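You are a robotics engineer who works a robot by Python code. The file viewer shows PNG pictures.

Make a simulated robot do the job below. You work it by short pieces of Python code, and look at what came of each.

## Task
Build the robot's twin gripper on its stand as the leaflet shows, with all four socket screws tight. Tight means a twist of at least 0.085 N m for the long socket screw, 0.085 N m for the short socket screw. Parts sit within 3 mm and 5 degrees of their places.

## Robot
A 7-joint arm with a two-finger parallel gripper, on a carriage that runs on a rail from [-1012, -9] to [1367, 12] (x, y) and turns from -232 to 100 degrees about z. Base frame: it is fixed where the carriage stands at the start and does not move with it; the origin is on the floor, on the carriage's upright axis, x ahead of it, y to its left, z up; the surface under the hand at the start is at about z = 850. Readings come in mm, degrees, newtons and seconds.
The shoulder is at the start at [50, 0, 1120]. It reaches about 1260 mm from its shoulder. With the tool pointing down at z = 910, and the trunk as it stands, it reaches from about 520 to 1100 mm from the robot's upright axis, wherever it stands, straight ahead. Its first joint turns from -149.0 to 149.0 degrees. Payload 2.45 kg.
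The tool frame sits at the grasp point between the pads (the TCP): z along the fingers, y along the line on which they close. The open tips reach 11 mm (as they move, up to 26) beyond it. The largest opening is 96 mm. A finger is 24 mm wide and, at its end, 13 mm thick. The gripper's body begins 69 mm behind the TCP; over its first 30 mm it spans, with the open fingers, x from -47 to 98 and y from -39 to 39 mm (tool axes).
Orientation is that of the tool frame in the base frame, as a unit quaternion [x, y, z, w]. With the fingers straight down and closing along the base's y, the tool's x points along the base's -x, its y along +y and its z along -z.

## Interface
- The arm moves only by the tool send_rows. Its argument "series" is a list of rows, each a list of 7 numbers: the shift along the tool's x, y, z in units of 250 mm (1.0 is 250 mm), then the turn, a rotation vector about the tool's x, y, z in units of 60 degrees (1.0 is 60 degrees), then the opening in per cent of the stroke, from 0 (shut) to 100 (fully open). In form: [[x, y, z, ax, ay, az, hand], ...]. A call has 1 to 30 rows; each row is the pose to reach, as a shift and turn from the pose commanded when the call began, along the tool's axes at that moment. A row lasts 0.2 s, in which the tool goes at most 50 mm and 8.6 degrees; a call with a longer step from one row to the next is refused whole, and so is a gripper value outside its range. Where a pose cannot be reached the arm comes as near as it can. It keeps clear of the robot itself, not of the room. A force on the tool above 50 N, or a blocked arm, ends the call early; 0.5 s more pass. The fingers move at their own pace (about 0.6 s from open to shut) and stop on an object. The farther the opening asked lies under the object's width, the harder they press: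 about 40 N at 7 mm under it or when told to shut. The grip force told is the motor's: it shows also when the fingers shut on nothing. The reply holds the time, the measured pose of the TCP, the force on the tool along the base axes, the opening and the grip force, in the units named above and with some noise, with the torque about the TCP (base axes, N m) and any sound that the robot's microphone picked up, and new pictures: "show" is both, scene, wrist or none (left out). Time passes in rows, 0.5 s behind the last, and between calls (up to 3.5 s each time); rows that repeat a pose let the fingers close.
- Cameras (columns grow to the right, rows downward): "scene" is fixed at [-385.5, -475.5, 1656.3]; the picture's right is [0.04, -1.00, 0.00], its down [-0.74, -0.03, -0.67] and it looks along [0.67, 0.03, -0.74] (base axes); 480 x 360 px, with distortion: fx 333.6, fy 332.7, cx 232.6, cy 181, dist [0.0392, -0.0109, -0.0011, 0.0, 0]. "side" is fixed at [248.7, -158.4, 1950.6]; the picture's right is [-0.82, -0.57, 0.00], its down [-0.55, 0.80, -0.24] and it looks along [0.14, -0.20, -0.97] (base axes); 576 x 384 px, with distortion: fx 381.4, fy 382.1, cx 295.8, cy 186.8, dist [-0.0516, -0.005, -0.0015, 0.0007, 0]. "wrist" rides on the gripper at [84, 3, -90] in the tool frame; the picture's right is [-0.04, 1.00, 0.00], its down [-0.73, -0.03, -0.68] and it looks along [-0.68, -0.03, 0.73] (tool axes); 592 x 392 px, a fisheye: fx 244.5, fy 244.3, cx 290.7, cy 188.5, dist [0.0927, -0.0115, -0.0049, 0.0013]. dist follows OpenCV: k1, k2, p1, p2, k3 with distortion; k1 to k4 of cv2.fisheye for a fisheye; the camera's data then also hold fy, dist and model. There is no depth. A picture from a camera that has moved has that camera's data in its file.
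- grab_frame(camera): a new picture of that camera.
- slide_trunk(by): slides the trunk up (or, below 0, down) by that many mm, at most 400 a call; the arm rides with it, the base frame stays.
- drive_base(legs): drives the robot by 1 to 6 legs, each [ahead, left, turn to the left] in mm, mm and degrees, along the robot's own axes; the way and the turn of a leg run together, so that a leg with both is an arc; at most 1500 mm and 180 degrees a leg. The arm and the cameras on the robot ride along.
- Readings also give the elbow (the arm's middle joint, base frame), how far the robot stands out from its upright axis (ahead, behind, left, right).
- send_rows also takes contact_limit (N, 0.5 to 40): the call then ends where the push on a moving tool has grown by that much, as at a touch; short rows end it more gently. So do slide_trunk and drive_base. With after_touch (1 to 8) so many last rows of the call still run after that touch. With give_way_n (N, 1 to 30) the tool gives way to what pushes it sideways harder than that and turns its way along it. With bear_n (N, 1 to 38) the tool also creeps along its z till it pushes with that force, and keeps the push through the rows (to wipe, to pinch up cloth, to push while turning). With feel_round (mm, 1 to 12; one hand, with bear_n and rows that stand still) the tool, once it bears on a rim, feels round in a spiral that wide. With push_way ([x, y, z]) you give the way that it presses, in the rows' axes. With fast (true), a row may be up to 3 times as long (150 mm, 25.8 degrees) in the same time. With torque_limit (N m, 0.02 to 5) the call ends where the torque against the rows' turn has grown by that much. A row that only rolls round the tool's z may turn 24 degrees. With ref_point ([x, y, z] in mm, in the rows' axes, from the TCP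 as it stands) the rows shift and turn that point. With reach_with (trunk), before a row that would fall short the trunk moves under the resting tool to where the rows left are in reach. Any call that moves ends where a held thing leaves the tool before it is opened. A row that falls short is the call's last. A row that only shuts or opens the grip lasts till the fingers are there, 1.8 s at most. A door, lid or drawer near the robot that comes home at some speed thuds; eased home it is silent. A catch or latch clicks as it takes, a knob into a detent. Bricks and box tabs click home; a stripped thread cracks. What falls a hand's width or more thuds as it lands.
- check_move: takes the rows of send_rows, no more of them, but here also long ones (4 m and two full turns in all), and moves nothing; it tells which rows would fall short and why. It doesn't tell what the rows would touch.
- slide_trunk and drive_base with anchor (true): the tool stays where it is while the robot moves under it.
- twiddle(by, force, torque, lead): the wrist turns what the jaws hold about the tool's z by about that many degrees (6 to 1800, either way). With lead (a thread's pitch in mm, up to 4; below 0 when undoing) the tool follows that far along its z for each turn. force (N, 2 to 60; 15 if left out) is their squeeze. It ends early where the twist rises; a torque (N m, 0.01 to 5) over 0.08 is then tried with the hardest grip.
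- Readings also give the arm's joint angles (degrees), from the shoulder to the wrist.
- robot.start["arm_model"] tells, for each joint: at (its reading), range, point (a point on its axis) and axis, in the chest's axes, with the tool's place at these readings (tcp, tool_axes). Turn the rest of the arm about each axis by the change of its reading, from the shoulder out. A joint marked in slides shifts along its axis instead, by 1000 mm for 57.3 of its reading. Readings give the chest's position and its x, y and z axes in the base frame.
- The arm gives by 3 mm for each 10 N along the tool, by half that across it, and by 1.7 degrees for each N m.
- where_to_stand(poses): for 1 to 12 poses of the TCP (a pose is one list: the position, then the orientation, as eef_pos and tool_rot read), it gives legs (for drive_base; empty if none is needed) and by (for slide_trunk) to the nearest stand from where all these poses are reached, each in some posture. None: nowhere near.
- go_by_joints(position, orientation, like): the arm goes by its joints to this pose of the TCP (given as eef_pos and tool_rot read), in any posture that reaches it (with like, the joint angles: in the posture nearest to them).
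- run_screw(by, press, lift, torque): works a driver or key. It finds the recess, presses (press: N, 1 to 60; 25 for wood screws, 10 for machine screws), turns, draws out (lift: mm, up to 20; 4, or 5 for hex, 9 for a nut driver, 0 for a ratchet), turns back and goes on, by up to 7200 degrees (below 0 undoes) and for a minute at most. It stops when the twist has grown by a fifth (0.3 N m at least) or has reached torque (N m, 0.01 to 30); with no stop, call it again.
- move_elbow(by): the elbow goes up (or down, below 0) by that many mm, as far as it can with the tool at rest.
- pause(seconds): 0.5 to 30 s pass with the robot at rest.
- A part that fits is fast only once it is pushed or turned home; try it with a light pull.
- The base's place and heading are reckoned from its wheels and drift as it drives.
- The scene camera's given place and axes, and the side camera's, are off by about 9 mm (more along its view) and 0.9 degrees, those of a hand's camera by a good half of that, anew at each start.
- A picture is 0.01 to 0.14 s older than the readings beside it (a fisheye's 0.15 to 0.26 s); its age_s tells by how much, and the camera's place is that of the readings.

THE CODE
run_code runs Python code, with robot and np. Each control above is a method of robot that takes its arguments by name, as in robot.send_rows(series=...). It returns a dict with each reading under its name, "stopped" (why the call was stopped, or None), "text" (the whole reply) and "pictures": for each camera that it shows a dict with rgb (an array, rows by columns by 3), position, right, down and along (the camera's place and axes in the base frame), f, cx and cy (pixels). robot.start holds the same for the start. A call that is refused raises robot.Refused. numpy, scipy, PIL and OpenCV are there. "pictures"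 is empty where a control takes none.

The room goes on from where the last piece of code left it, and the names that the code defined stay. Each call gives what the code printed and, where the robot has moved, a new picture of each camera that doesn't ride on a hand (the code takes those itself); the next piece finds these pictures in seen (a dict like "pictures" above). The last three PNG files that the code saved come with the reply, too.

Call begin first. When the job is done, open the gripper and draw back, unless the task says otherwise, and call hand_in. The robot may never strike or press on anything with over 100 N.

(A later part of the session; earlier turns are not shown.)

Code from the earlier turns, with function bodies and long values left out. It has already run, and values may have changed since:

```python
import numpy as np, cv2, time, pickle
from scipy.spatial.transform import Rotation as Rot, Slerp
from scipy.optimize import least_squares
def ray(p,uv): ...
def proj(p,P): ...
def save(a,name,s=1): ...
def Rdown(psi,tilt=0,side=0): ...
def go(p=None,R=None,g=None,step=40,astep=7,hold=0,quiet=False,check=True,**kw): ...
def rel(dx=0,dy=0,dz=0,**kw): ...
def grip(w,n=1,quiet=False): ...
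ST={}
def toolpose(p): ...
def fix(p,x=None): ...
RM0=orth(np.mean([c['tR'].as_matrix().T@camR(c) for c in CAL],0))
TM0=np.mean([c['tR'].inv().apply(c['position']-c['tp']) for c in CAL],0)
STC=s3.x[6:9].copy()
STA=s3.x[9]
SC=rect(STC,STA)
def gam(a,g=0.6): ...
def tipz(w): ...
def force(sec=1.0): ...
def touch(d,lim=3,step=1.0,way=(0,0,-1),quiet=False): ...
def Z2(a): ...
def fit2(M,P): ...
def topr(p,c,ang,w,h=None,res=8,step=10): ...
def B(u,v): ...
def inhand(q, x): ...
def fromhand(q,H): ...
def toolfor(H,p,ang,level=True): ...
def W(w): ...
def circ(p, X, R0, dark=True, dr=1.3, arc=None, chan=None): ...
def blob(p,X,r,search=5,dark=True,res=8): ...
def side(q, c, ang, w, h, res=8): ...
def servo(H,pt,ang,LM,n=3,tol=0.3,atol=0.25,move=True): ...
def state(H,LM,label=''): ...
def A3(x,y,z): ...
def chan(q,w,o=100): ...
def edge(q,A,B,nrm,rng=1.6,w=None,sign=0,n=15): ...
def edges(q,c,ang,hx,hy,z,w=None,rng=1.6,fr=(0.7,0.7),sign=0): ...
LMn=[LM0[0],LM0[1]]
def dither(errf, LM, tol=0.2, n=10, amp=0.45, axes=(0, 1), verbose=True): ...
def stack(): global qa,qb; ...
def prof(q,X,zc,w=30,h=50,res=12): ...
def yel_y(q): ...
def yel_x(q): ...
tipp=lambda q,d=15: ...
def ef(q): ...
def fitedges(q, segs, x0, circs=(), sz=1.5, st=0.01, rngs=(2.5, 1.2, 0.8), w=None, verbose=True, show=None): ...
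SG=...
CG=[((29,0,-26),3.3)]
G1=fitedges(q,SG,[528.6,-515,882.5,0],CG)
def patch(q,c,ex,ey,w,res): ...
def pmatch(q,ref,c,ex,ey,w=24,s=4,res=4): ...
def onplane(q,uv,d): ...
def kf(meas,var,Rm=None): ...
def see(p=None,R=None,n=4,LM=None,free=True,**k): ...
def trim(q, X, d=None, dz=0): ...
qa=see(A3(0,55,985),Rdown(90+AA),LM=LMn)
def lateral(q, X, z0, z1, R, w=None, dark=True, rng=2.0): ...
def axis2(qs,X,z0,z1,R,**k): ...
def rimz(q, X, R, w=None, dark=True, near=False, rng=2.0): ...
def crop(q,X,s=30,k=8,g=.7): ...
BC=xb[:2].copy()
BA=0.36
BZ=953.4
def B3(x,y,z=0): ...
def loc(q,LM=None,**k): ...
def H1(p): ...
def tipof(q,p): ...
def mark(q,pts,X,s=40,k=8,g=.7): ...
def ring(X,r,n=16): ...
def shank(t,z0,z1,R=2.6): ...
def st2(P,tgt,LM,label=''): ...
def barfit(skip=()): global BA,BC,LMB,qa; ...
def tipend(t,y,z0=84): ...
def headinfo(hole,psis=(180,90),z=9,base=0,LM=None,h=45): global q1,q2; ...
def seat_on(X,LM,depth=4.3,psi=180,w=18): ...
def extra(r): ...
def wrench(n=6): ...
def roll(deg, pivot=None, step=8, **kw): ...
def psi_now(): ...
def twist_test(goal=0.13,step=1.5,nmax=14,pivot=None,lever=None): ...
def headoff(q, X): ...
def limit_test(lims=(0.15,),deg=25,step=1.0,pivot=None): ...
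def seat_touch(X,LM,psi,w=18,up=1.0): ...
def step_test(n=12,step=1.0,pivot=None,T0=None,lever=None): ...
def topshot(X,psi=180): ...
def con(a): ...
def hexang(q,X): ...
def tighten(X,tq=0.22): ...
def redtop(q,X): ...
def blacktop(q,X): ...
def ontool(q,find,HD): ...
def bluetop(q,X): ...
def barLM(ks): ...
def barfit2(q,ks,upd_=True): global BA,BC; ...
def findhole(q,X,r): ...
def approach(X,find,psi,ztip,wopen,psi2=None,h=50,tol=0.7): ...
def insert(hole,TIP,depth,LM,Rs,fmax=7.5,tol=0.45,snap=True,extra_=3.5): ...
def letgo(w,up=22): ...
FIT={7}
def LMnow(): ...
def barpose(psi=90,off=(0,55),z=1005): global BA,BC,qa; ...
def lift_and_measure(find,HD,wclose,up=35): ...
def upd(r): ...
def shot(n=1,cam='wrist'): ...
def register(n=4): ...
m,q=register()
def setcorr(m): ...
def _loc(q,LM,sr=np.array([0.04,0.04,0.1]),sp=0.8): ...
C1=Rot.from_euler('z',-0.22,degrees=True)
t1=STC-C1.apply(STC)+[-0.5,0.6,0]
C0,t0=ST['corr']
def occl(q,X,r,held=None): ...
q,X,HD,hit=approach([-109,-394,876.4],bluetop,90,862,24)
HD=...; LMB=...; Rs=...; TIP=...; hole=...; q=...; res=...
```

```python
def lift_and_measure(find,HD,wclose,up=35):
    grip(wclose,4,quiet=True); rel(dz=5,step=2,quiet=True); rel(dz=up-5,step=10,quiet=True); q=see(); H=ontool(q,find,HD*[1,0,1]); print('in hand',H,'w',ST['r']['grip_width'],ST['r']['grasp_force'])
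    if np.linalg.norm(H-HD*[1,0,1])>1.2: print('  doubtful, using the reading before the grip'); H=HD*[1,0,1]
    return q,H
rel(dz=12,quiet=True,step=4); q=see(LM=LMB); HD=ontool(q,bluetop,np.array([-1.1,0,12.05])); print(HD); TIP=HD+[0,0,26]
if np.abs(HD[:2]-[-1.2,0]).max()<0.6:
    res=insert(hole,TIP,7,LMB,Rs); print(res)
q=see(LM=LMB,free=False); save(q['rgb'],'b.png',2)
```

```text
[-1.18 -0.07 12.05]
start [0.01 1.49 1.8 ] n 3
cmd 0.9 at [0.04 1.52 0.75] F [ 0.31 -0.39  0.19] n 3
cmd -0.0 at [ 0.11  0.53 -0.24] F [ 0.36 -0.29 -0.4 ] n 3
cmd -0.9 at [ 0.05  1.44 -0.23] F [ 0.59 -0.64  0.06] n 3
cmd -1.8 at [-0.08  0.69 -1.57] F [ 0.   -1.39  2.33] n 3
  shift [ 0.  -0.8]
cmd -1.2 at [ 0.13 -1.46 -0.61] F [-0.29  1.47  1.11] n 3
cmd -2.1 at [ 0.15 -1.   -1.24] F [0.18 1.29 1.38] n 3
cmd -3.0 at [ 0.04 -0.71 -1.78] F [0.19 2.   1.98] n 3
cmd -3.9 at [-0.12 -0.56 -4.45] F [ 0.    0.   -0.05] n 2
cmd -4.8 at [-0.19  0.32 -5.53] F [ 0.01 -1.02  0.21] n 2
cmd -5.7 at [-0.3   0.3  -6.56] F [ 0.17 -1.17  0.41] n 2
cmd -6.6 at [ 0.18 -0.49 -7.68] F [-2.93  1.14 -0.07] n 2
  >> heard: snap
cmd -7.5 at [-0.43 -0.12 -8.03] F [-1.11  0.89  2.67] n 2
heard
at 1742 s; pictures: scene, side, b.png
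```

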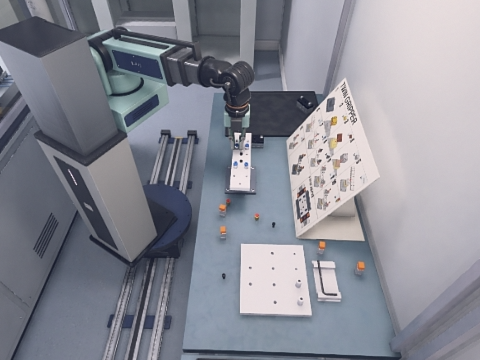

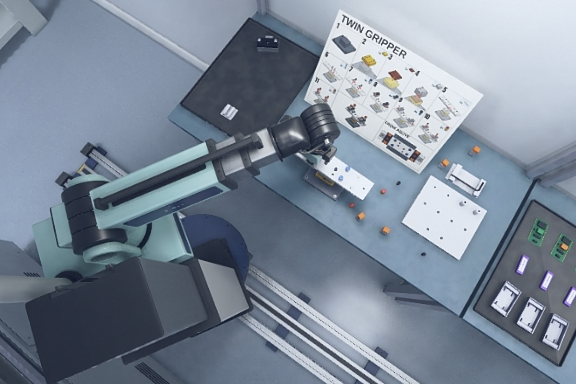

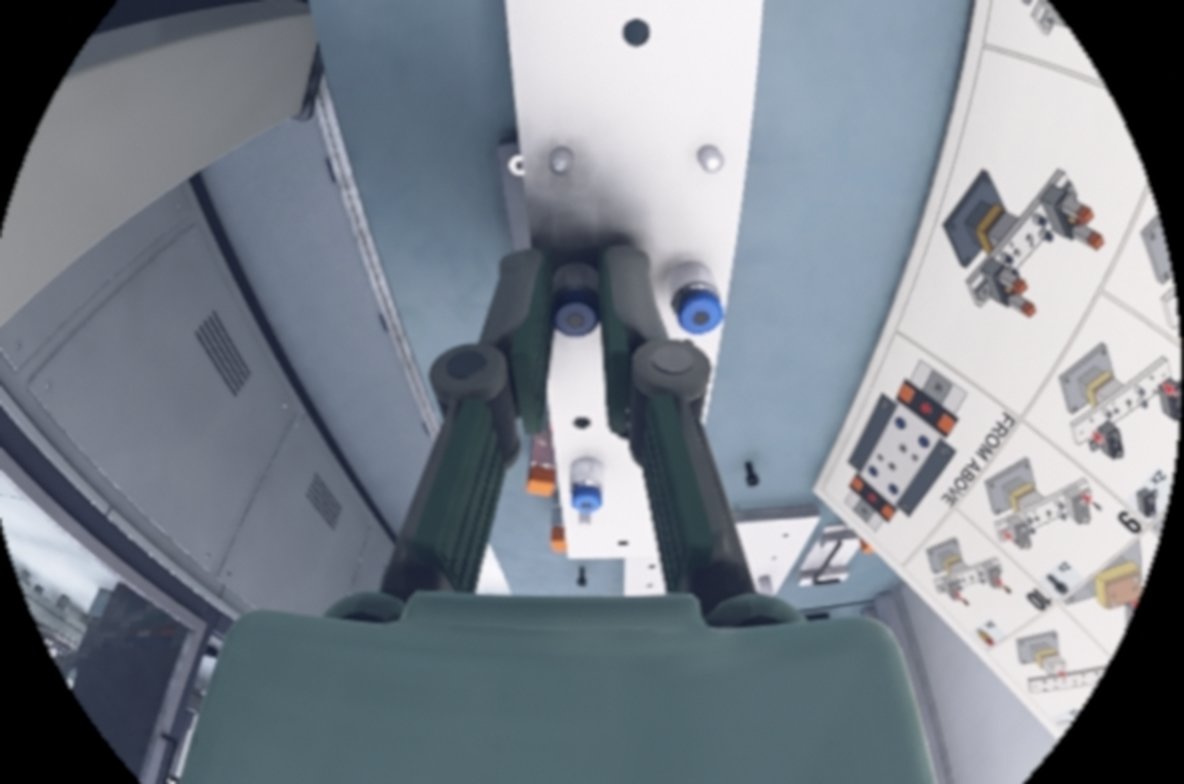

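```python
letgo(20,45); FIT.add(0)
barpose(); save(qa['rgb'],'a.png',2)
def square_up():
    go([BC[0],BC[1],1030],Rdown(180+BA),quiet=True,g=W(72)); LM=LMnow(); q=see(B3(0,0,50),LM=LM); trim(q,B3(0,0))
    hit=touch(q['tp'][2]-(BZ-6+tipz(56)),2.5,2,quiet=True); q=see(LM=LM); print(hit,tipof(q,[0,0,17])-B3(0,0),q['fit'][0]); trim(q,B3(0,0))
    grip(52,3)
    return LM
LM=square_up()
d=STA-BA; go([STC[0],STC[1],ST['p'][2]],Rot.from_euler('z',d,degrees=True)*ST['R'],quiet=True,hold=2,astep=0.7); print(force())
grip(72,3,quiet=True); rel(dz=45,quiet=True,step=10); barpose()
```

```text
bar [ 352.12 -472.48] -0.99 moved [ 0.59 -0.19] -0.24 n 2 res 0.01 scale 1.0003 stand n 2
False [ 0.53 -0.02  1.64] 3
t1762 pos [354.6, -473.3, 973.5] psi 178.9 z [-0.006, 0.0] F [-0.7, 0.3, 3.0] T [-0.06, 0.01, 0.04] w 55.8 18.8 | ['mean force: [-0.05, 0.1, 1.54]']
[ 2.17 -1.88  2.81]
bar [ 352.19 -471.79] 0.69 moved [0.07 0.69] 1.68 n 2 res 0.06 scale 0.9986 stand n 2
at 1772 s; pictures: scene, side, a.png
```

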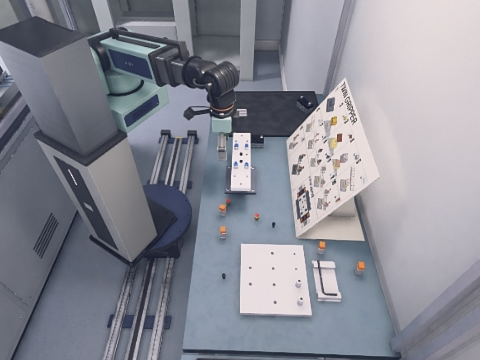

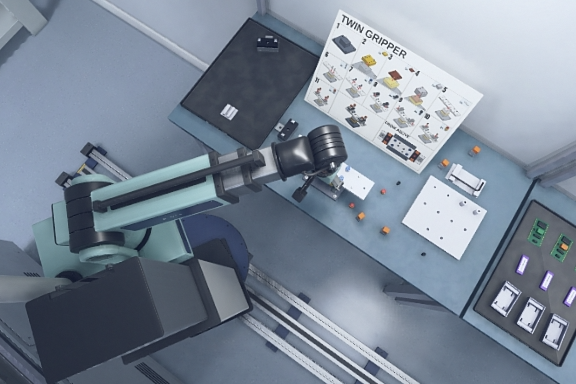

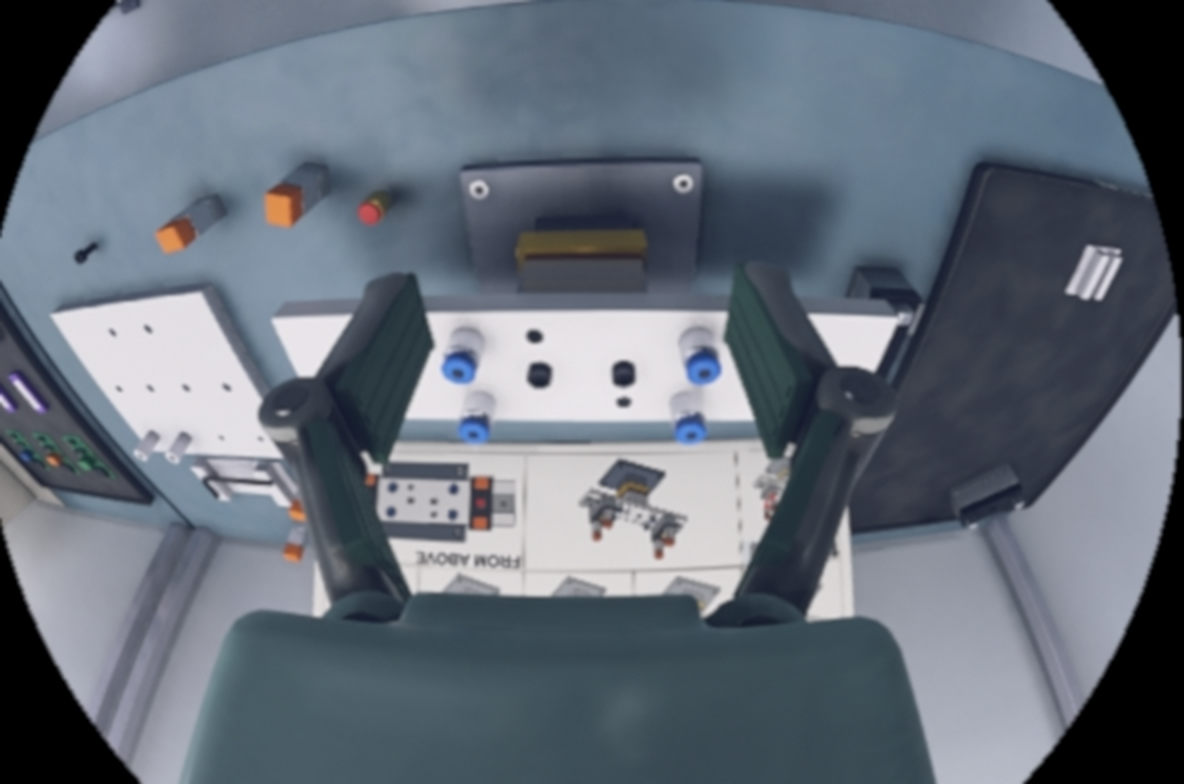

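```python
go([BC[0],BC[1],1030],Rdown(180+BA),quiet=True,g=W(17)); LMB=LMnow(); q=see(B3(0,0,45),LM=LMB); trim(q,B3(0,0)); rel(dz=-10,quiet=True)
hit=touch(14,3,0.8)
for i in range(4):
    rel(dz=-2,quiet=True,hold=1); F=force(); print(F,ST['mp'])
    if F[2]>22: break
rel(dz=12,quiet=True,step=3); rel(dz=40,quiet=True)
barpose()
```

```text
t1781 pos [352.3, -473.9, 980.2] psi -179.2 z [-0.004, -0.002] F [-0.3, -0.7, -0.4] T [0.0, 0.03, -0.01] w 16.8 0.2 | ["stopped in row 14: the force on the tool changed by as much as was asked; the commanded pose now lies on the row's line, as far along as the tool got"]
[-0.24 -0.29  5.43] [ 352.69 -473.91  980.1 ]
[-0.57  1.71 10.63] [ 352.69 -474.01  980.1 ]
[-0.68  1.71 15.79] [ 352.69 -474.01  980.  ]
[-0.6   1.5  21.25] [ 352.69 -474.01  980.  ]
bar [ 351.94 -471.92] 0.57 moved [-0.25 -0.13] -0.13 n 2 res 0.01 scale 0.9997 stand n 2
at 1794 s; pictures: scene, side
```

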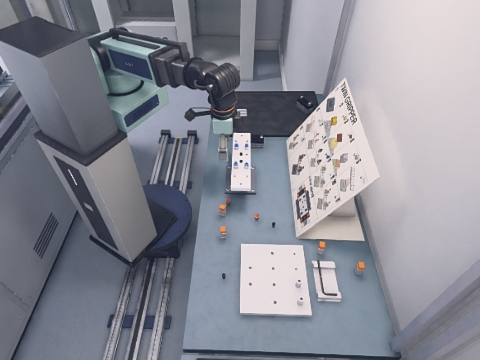

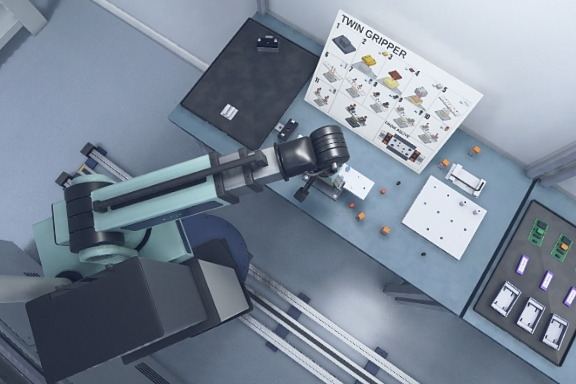

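```python
def SB(s,b=(0.35,0.35)):
    return [((s*(122+b[0]),-24,0),(s*(122+b[0]),24,0),(s,0,0),-1),((s*99,28+b[1],0),(s*119,28+b[1],0),(0,1,0),-1),((s*99,-28-b[1],0),(s*119,-28-b[1],0),(0,-1,0),-1)]
LMB=LMnow()
go([430,-470,1030],Rdown(BA),quiet=True,g=W(80))
q=see(B3(78,0,45),LM=LMB); print(q['fit'])
print(edges(q,B3(110,0),BA,12,28,BZ,sign=-1,fr=(0.8,0.8)))
x=fitedges(q,SB(1),[*BC,BZ,BA],sz=1,show='b.png'); print(x[:2]+Z2(x[3])@[78,0]-B3(78,0)[:2])
save(q['rgb'],'a.png',2)
go([528,-516,1020],quiet=True)
q=see([528,-516,935],Rdown(0.3)); x=fitedges(q,SG,G1,CG,rngs=(3.5,1.5,0.8),show='c.png')
```

```text
(5, array([-1.05,  0.52,  0.14,  0.01, -0.03, -0.1 ]), np.float64(0.07691410068222165))
{'+x': (-0.05, 0.06), '-x': (0.15, 0.99), '+y': (0.0, 0.04), '-y': (0.05, 0.07)}
edges [ 351.27 -472.06  951.98    0.65    0.      0.  ] per edge px [-0.  0. -0.] []
[-0.67 -0.03]
edges [ 529.05 -514.85  882.64    0.24    0.      0.  ] per edge px [ 0.13  0.    0.08 -0.14  0.14  0.  ] [-0.03 -0.06]
at 1802 s; pictures: scene, side, b.png, a.png, c.png
```

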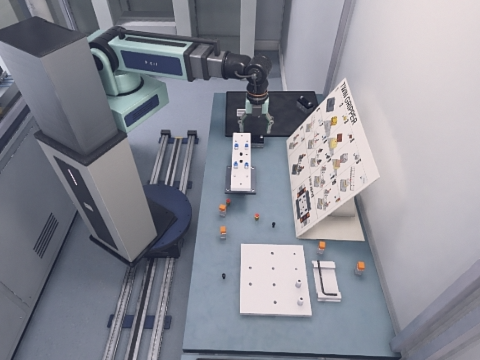

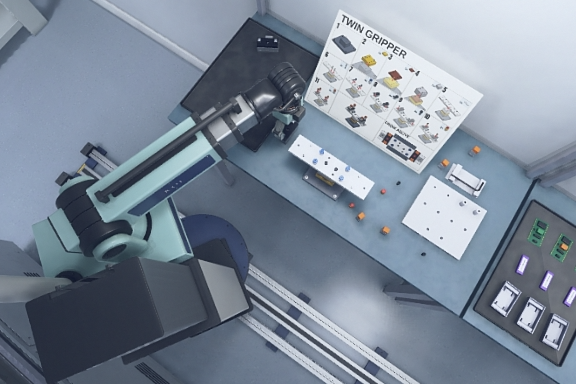

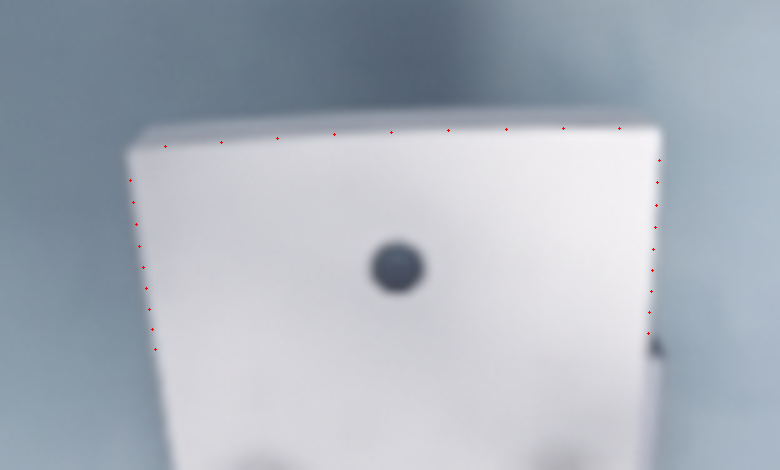

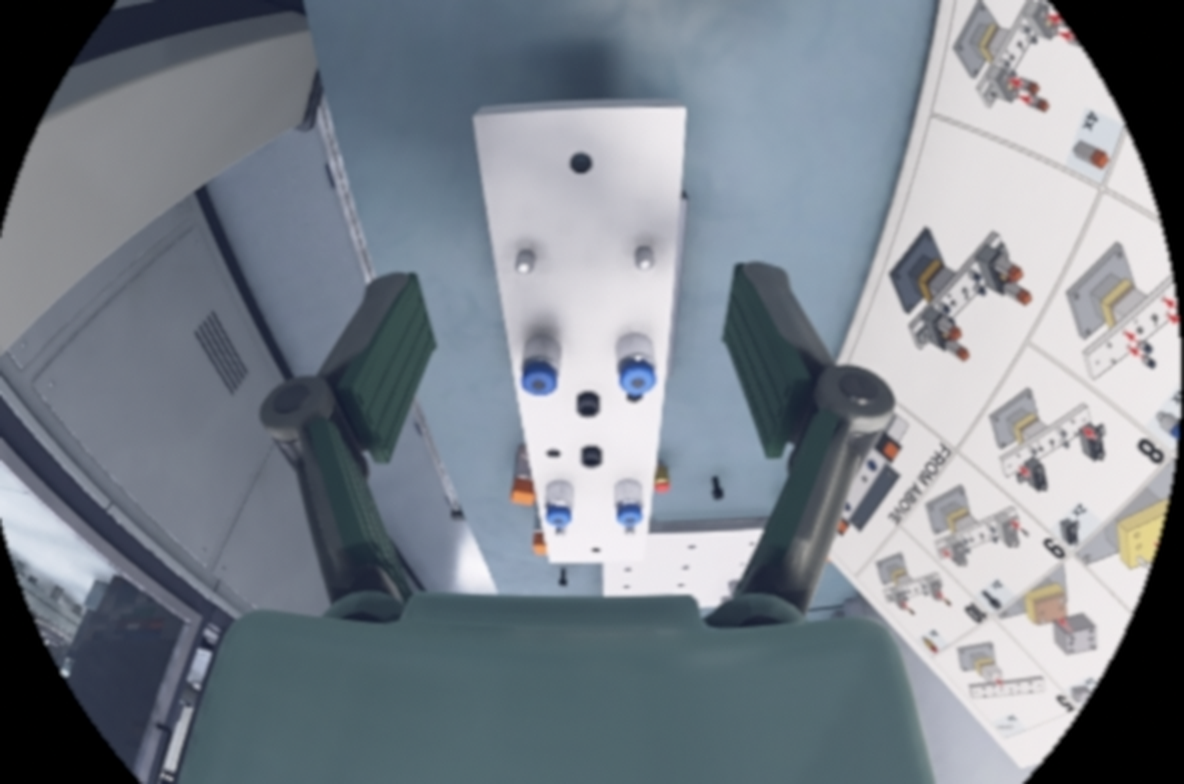

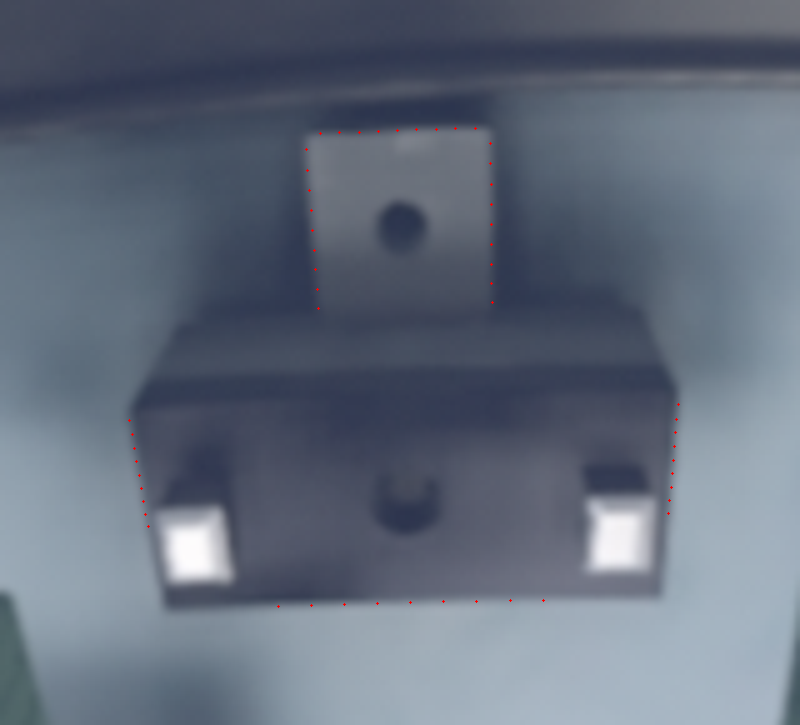

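```python
def pick_body(x,ztop,tip_below=13):
    q=see([x[0],x[1],ztop+34],Rdown(x[3]),g=W(80)); x=fitedges(q,SG,[x[0],x[1],ztop,x[3]],CG); print(inhand(q,x)[0]); trim(q,x)
    hit=touch(q['tp'][2]-(x[2]-tip_below+tipz(68)),2.5,2)
    if hit: return None,None
    q=see(); x=fitedges(q,SG,x,CG); H0=inhand(q,x); print('before grip',H0[0])
    if abs(H0[0][1])>0.8: trim(q,x)
    grip(61,3); rel(dz=6,step=2,quiet=True); rel(dz=24,step=10,quiet=True)
    q=see(); p=tipof(q,H0[0]*[1,0,1]); xx=fitedges(q,[SG[0]]+SG[3:],[*p,x[3]],CG,sz=0.3,show='a.png'); H=inhand(q,xx); print('in hand',H[0],force()); return q,H
q,HG=pick_body(x,882.6)
```

```text
edges [ 528.81 -515.83  882.72    0.23   -0.     -0.  ] per edge px [ 0.01 -0.01 -0.   -0.07  0.16  0.01] [ 0.04 -0.25]
[-0.    1.65 34.15]
t1807 pos [529.4, -517.1, 889.8] psi 0.3 z [-0.002, 0.002] F [0.7, 0.0, -0.5] T [-0.03, 0.04, 0.0] w 79.2 0.0 | []
edges [ 528.   -515.27  882.24    0.44   -0.     -0.  ] per edge px [-0.19  0.17 -0.1  -0.26  0.37 -0.  ] [0.16 0.12]
before grip [-1.34 -1.24  7.67]
t1809 pos [528.4, -516.2, 890.1] psi 0.3 z [0.004, 0.0] F [0.1, 0.1, -0.1] T [0.0, 0.04, 0.03] w 68.1 39.4 | ['mean force: [0.07, -0.4, 0.38]']
edges [ 528.07 -515.61  912.41    0.56    0.     -0.  ] per edge px [ 0.02 -0.19  0.56 -0.01] [ 0.16 -0.02]
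in hand [ 0.38 -0.1   7.19] [-0.04  0.14 -1.92]
at 1813 s; pictures: scene, side, a.png
```

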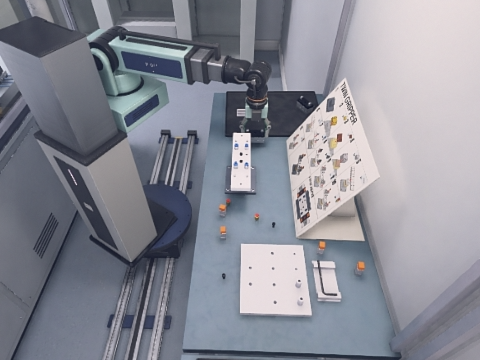

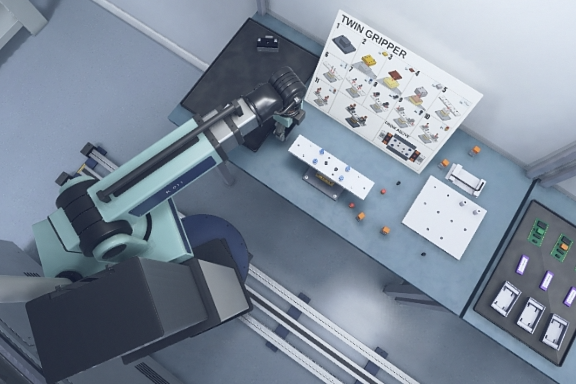

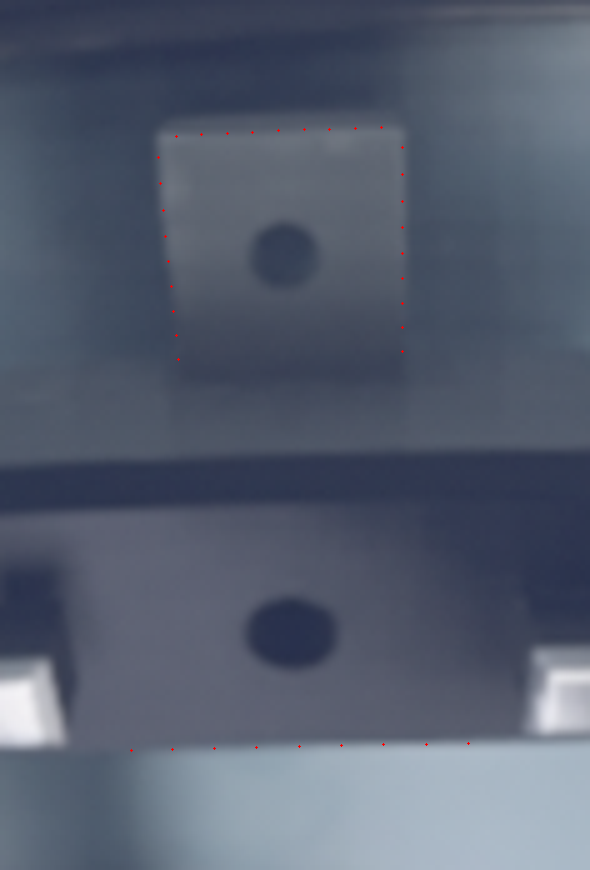

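```python
def body_err(q,H,s,show=None):
    x=fitedges(q,SB(s,(0,0)),[*BC,BZ,BA],sz=1.5,rngs=(3.5,1.5,0.8),verbose=False,show=show); p,a=fromhand(q,H)
    t=np.r_[x[:2]+Z2(x[3])@[78*s,0],x[2]+32]; return t-p,(x[3]+(0 if s>0 else 180)-a+180)%360-180
def body_hover(H,s):
    ang=BA+(0 if s>0 else 180); p,R=toolfor(H,B3(78*s,0,32+45),ang); go(p,R,quiet=True,step=25); see()
    p,R=toolfor(H,B3(78*s,0,32+15),ang); q=see(p,R,step=10)
    for i in range(3):
        e,ea=body_err(q,H,s,show='b.png'); print('err',e,'%.2f'%ea)
        if i==2: break
        q=see(ST['p']+e*[1,1,1]+[0,0,10.5],Rot.from_euler('z',ea*.8,degrees=True)*ST['R'])
    return q
def body_down(H,s,fmax=0.0):
    q=dither(lambda q:body_err(q,H,s)[0]+[0,0,10],None,tol=0.55,n=5); F0=force()
    for i in range(18):
        rel(dz=-0.9,quiet=True,hold=1); F=force(0.6); q=see(n=2,free=False); e,ea=body_err(q,H,s); print('to go',e,'%.2f'%ea,'F',F,'z',ST['mp'][2].round(1))
        if F[2]>fmax or e[2]>-0.1: break
        if np.hypot(*e[:2])>0.7: rel(dx=e[0]*.6,dy=e[1]*.6,quiet=True)
    return q
go([528,-516,1065],quiet=True,step=25); q=body_hover(HG,1); save(q['rgb'],'a.png',2)
```

```text
err [  1.48   1.5  -12.82] -2.85
err [ 1.57 -0.25 -4.63] 2.09
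err [ -0.99   1.68 -13.94] -2.02
at 1822 s; pictures: scene, side, b.png, a.png
```

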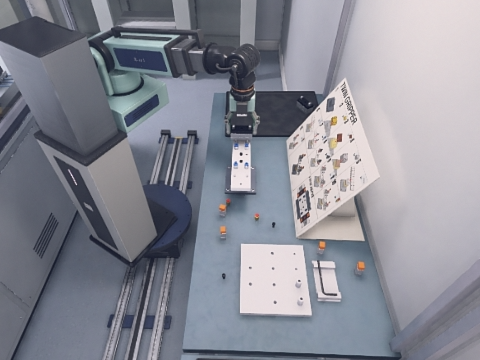

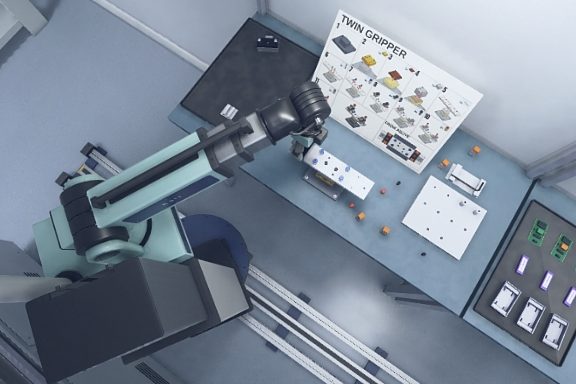

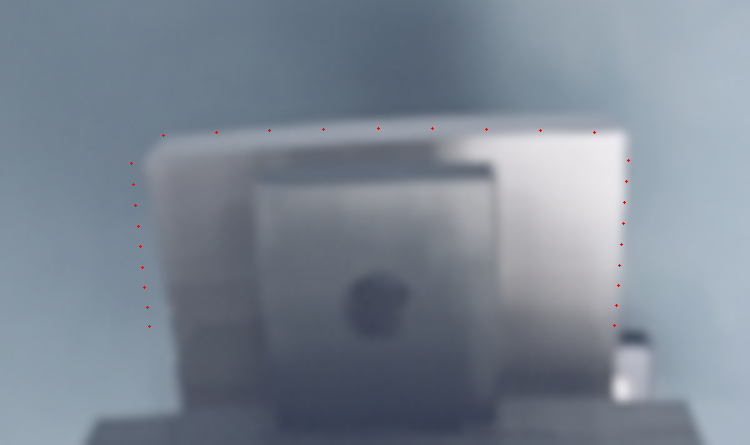

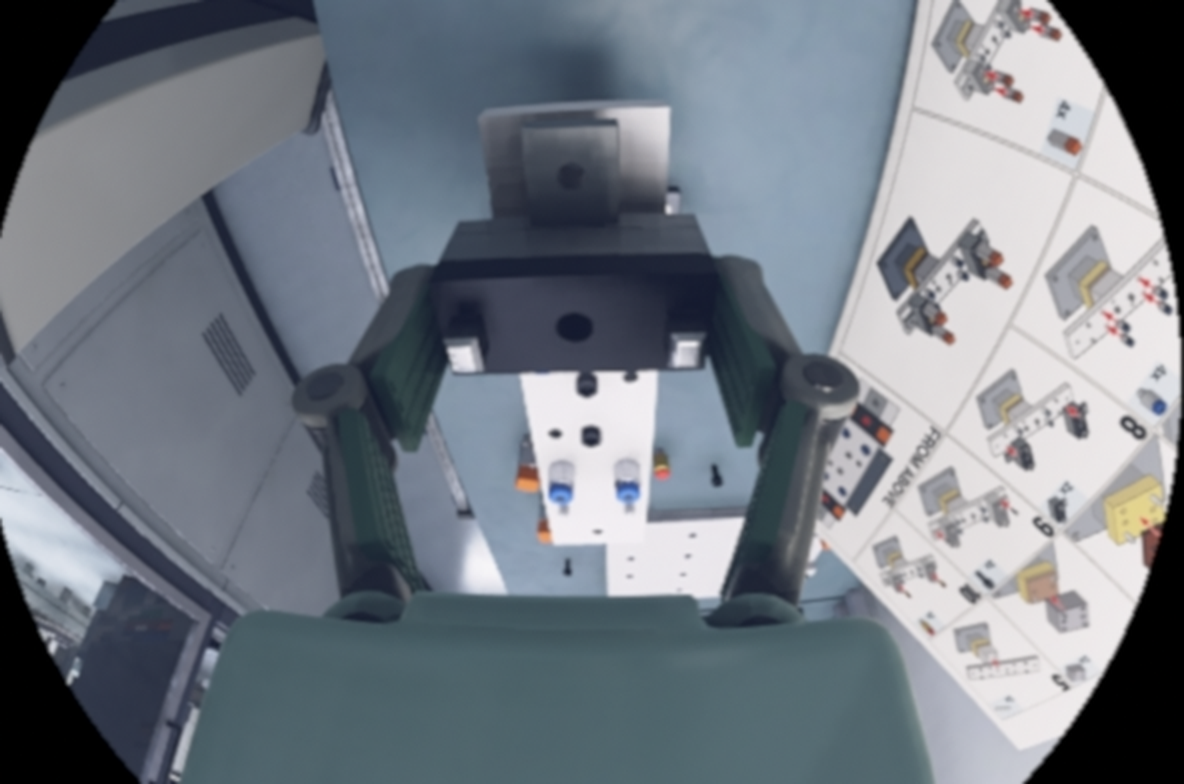

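```python
CH=[1,-0.5,-0.5]
def barin(q,s,show=None,verbose=False,pts=None,useedges=True,sz=1.0,x0=None):
    x=np.array([*BC,BZ,BA]) if x0 is None else np.array(x0,float); xp=x.copy(); f=lambda x,P:x[:3]+Rot.from_euler('z',x[3],degrees=True).apply(P)
    segs=[((s*122,-24,-12),(s*122,24,-12),(s,0,0)),((s*101,28,0),(s*118,28,0),(0,1,0)),((s*101,-28,0),(s*118,-28,0),(0,-1,0))] if useedges else []
    pts=pts if pts is not None else [((-s*42,16,19.05),2.01),((-s*42,-16,19.05),2.01)]
    for rng in (3.5,1.5):
        ob=[];oc=[]
        for A,B,n in segs:
            Aw,Bw,nw=f(x,A),f(x,B),Rot.from_euler('z',x[3],degrees=True).apply(n); o=edge(q,Aw,Bw,nw,rng,CH,-1,n=9)[2]
            ob.append((A,B,ray(q,proj(q,Aw+np.linspace(0,1,9)[:,None]*(Bw-Aw)+o[:,None]*nw))))
        for X,r in pts:
            Y=findhole(q,f(x,X),r)
            if Y is not None: oc.append((X,proj(q,Y)[0]))
        def res(x):
            r=[]
            for A,B,d in ob:
                m=np.cross(f(x,A)-q['position'],f(x,B)-q['position']); r.append(d@m/np.linalg.norm(m)*244/0.8)
            for X,uv in oc: r.append((proj(q,f(x,X))[0]-uv)/0.2)
            return np.r_[np.concatenate(r),(x[2]-xp[2])/sz,(x[:2]-xp[:2])/4,(x[3]-xp[3])/2]
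        sol=least_squares(res,x,loss='cauchy',f_scale=1.5); x=sol.x
    if verbose: print('bar',x,'edges px',np.array([np.median(sol.fun[i*9:i*9+9])*.8 for i in range(len(segs))]),'pts',sol.fun[len(segs)*9:-4]*.2)
    if show:
        P=[f(x,np.linspace(np.array(A,float),np.array(B,float),9)) for A,B,n in segs]+[[f(x,X)] for X,r in pts]; save(mark(q,np.vstack(P),tipof(q,[0,0,25]),115,4),show)
    return x
def body_err(q,H,s,show=None,verbose=False):
    x=barin(q,s,show,verbose); p,a=fromhand(q,H)
    t=np.r_[x[:2]+Z2(x[3])@[78*s,0],x[2]+32]; return t-p,(x[3]+(0 if s>0 else 180)-a+180)%360-180
p,R=toolfor(HG,B3(78,0,32+12),BA); q=see(p,R,step=10)
print(body_err(q,HG,1,'b.png',True))
```

```text
bar [ 350.15 -472.35  952.09    0.65] edges px [-0.2  -0.54  0.42] pts [ 0.15  0.09 -0.12  0.16]
(array([ -1.6 ,  -0.53, -13.05]), np.float64(0.2144723225069356))
at 1823 s; pictures: scene, side, b.png
```

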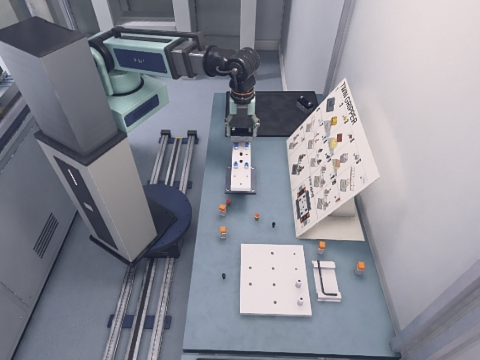

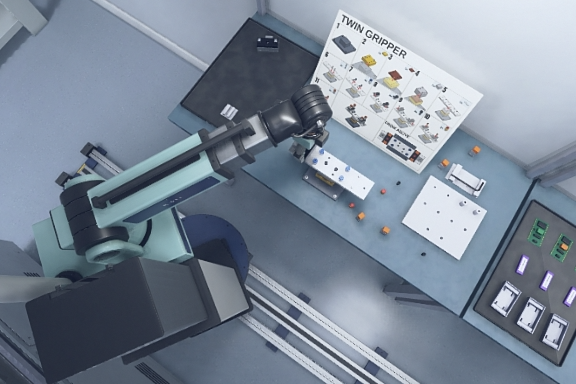

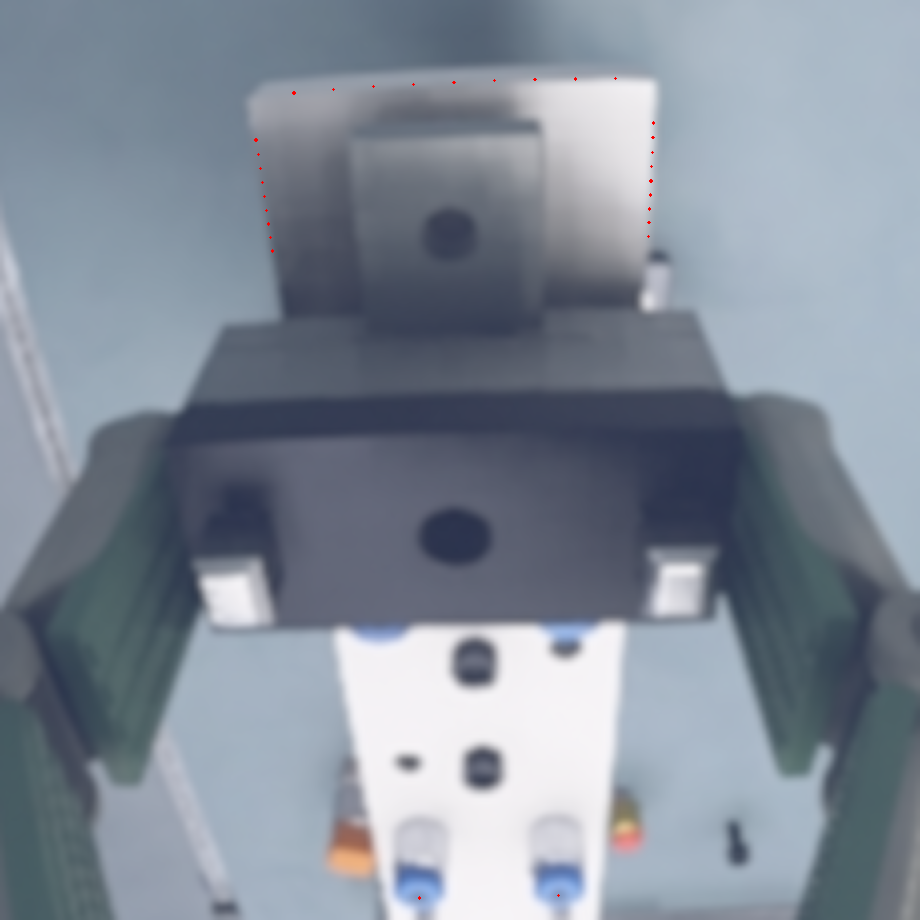

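```python
import inspect
def barin(q,s,show=None,verbose=False,pts=None,useedges=True,sz=1.0,x0=None):
    x=np.array([*BC,BZ,BA]) if x0 is None else np.array(x0,float); xp=x.copy(); f=lambda x,P:x[:3]+Rot.from_euler('z',x[3],degrees=True).apply(P)
    segs=[((s*122,-24,0),(s*122,24,0),(s,0,0)),((s*101,28,0),(s*118,28,0),(0,1,0)),((s*101,-28,0),(s*118,-28,0),(0,-1,0))] if useedges else []
    pts=pts if pts is not None else [((-s*42,16,19.05),2.01),((-s*42,-16,19.05),2.01)]
    for rng in (3.5,1.5):
        ob=[];oc=[]
        for A,B,n in segs:
            Aw,Bw,nw=f(x,A),f(x,B),Rot.from_euler('z',x[3],degrees=True).apply(n); o=edge(q,Aw,Bw,nw,rng,CH,-1,n=9)[2]
            ob.append((A,B,ray(q,proj(q,Aw+np.linspace(0,1,9)[:,None]*(Bw-Aw)+o[:,None]*nw))))
        for X,r in pts:
            Y=findhole(q,f(x,X),r)
            if Y is not None: oc.append((X,proj(q,Y)[0]))
        def res(x):
            r=[]
            for A,B,d in ob:
                m=np.cross(f(x,A)-q['position'],f(x,B)-q['position']); r.append(d@m/np.linalg.norm(m)*244/0.8)
            for X,uv in oc: r.append((proj(q,f(x,X))[0]-uv)/0.2)
            return np.r_[np.concatenate(r),(x[2]-xp[2])/sz,(x[:2]-xp[:2])/4,(x[3]-xp[3])/2]
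        sol=least_squares(res,x,loss='cauchy',f_scale=1.5); x=sol.x
    if verbose: print('bar',x,'edges px',np.array([np.median(sol.fun[i*9:i*9+9])*.8 for i in range(len(segs))]),'pts',sol.fun[len(segs)*9:-4]*.2)
    if show:
        P=[f(x,np.linspace(np.array(A,float),np.array(B,float),9)) for A,B,n in segs]+[[f(x,X)] for X,r in pts]; save(mark(q,np.vstack(P),tipof(q,[0,0,25]),115,4),show)
    return x
print(body_err(q,HG,1,'b.png',True)); x=barin(q,1); f=lambda P:x[:3]+Rot.from_euler('z',x[3],degrees=True).apply(P)
print(edge(q,f([122,-25,0]),f([122,-15,0]),[1,0,0],2,None,-1)[:2],edge(q,f([122,-25,0]),f([122,-15,0]),[1,0,0],2,CH,-1)[:2])
save(np.hstack([topr(q,f([110,0,0]),x[3],70,res=9,step=5),np.clip((topr(chan(q,CH),f([110,0,0]),x[3],70,res=9,step=5).astype(float)-60)*5,0,255)]),'a.png')
```

```text
bar [ 352.62 -472.37  953.53    0.66] edges px [-0.13 -0.02  0.02] pts [-0.07 -0.02  0.09  0.02]
(array([  0.87,  -0.54, -11.62]), np.float64(0.2268427757063307))
(np.float64(1.7763568394002505e-15), np.float64(0.11135528725660047)) (np.float64(0.20000000000000195), np.float64(0.22095751225568752))
at 1823 s; pictures: b.png, a.png
```

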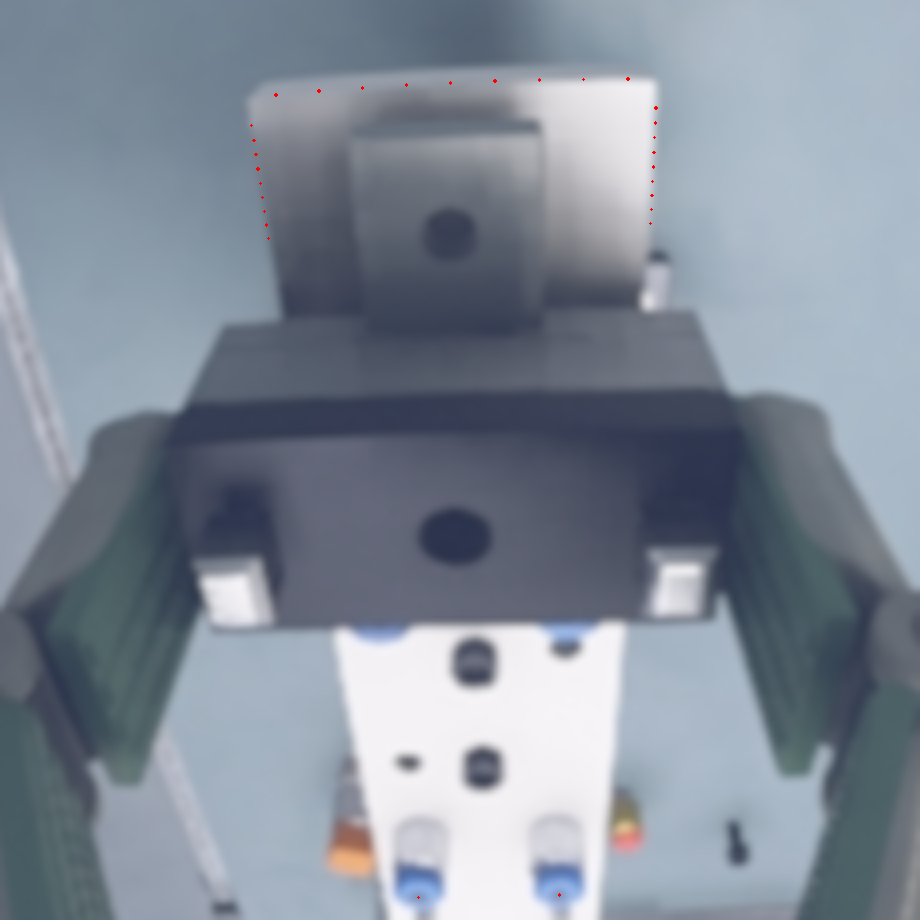

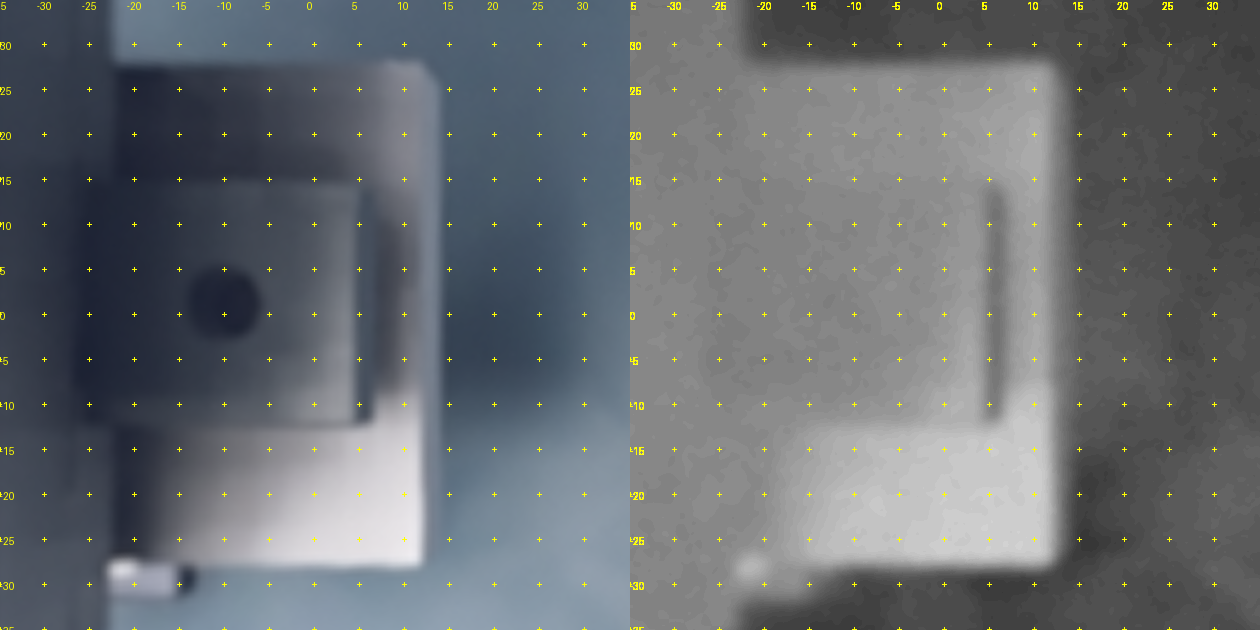

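```python
rel(dx=0.8,dy=-0.5,dz=-2,quiet=True)
q=body_down(HG,1); save(q['rgb'],'a.png',2)
```

```text
dither [-0.07  0.57  1.1 ]
dither [ 1.03 -0.58  1.94]
dither [-0.09 -0.58  0.33]
dither [0.94 0.6  1.21]
dither [ 0.13 -0.39  1.79]
to go [-0.13 -0.26 -7.78] 0.25 F [ 0.07  0.33 -2.24] z 1000.6
to go [-0.8  -0.27 -7.23] 0.21 F [-0.3   0.07 -1.73] z 999.9
to go [-0.04 -0.07 -6.04] 0.26 F [ 0.12  0.18 -1.98] z 998.3
to go [ 0.54  0.03 -5.4 ] 0.12 F [ 1.39  0.45 -1.58] z 998.9
to go [ 0.46 -0.56 -4.25] 0.24 F [ 0.39  0.16 -2.14] z 996.6
to go [ 0.46 -0.37 -2.49] 0.26 F [ 0.33  0.67 -2.48] z 996.2
to go [-0.3  -0.35 -1.87] 0.21 F [-0.6   0.08 -1.71] z 994.2
to go [-0.26 -0.27 -1.5 ] 0.27 F [-0.37  0.31 -2.05] z 993.5
to go [-0.35 -0.28 -1.5 ] 0.22 F [-0.44  0.24 -0.15] z 993.5
to go [ 0.25 -0.29 -1.18] 0.20 F [ 0.81 -0.01  2.35] z 993.3
at 1847 s; pictures: scene, side, a.png
```

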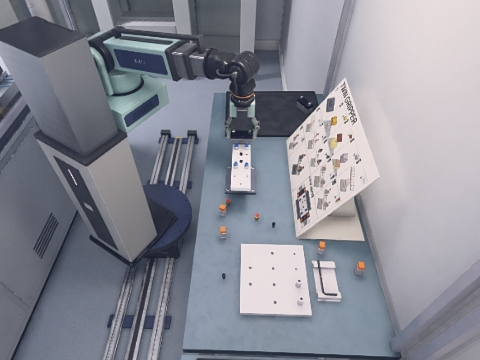

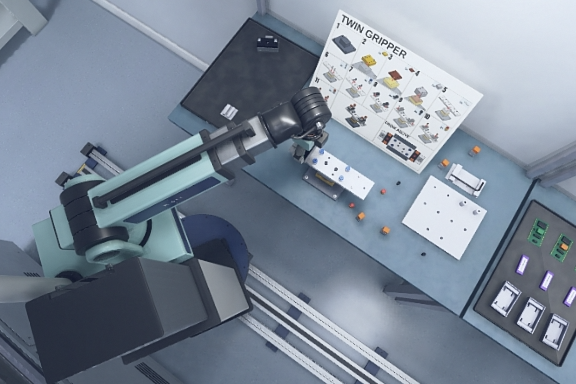

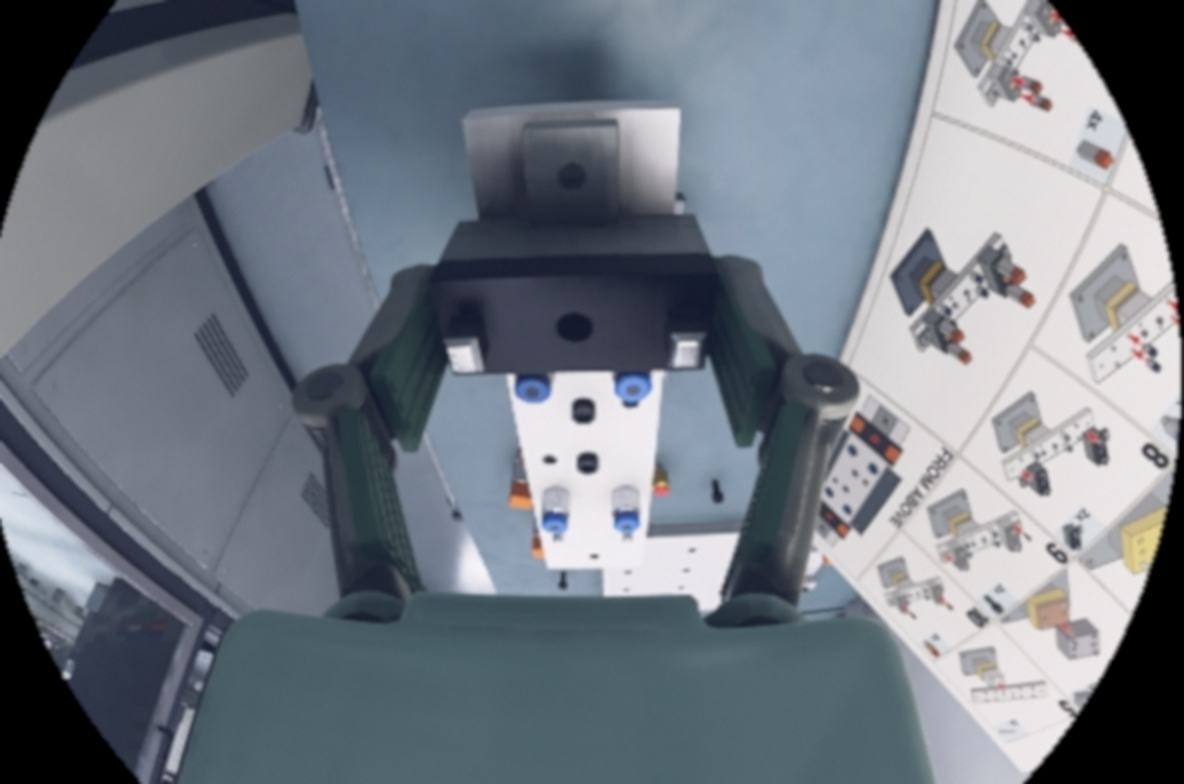

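```python
rel(dz=0.9,quiet=True,hold=1); print(force()); grip(84,4); rel(dz=30,quiet=True,step=8)
def body_check(s,h=75):
    q=see(B3(78*s+10*s,0,h),Rdown(BA+(0 if s>0 else 180)),LM=None)
    xb=barin(q,s,verbose=True,pts=[((a*42,b*16,19.05),2.01) for a in (1,-1) for b in (1,-1) if a!=s])
    xg=fitedges(q,[SG[0]]+SG[1:3],[*(xb[:2]+Z2(xb[3])@[78*s,0]),xb[2]+32,xb[3]+(0 if s>0 else 180)],CG,sz=1.5,show='b.png',w=None)
    print('body against bar',Z2(-xb[3])@(xg[:2]-xb[:2])-[78*s,0],xg[2]-xb[2],(xg[3]-xb[3]+90)%180-90); return q
q=body_check(1); save(q['rgb'],'a.png',2)
go(B3(30,40,85),Rdown(90),quiet=True,g=100)
q=see(B3(40,75,30),Rdown(90,12),LM=LMn); save(gam(side(q,B3(40,28,-5),90+BA,190,90,8),.8),'c.png')
```

```text
[-0.62  0.95  0.67]
t1850 pos [429.3, -472.6, 992.2] psi 0.1 z [-0.004, 0.002] F [-0.2, -0.3, 1.0] T [-0.03, 0.03, 0.01] w 83.8 0.1 | ['mean force: [-0.02, 0.28, 0.43]']
bar [ 353.63 -472.59  954.58    0.53] edges px [ 0.23  0.06 -0.08] pts [ 0.05  0.07 -0.08 -0.16]
edges [ 431.04 -472.19  986.62    0.01   -0.      0.  ] per edge px [ 0.16 -0.02  0.07] [-0.01 -0.1 ]
body against bar [-0.59 -0.32] 32.04212284808875 -0.5191386894125145
t1857 pos [388.4, -401.4, 990.3] psi 89.9 z [0.004, -0.179] F [0.3, 1.5, -0.5] T [0.01, 0.0, 0.0] w 95.9 0.0 | ['out of reach, approached as far as the arm can: row 4 (row 4: joint 3, 4 at its end (1 is at the shoulder); short by 11.0 mm and 2.0 degrees)']
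at 1858 s; pictures: scene, side, b.png, a.png, c.png
```

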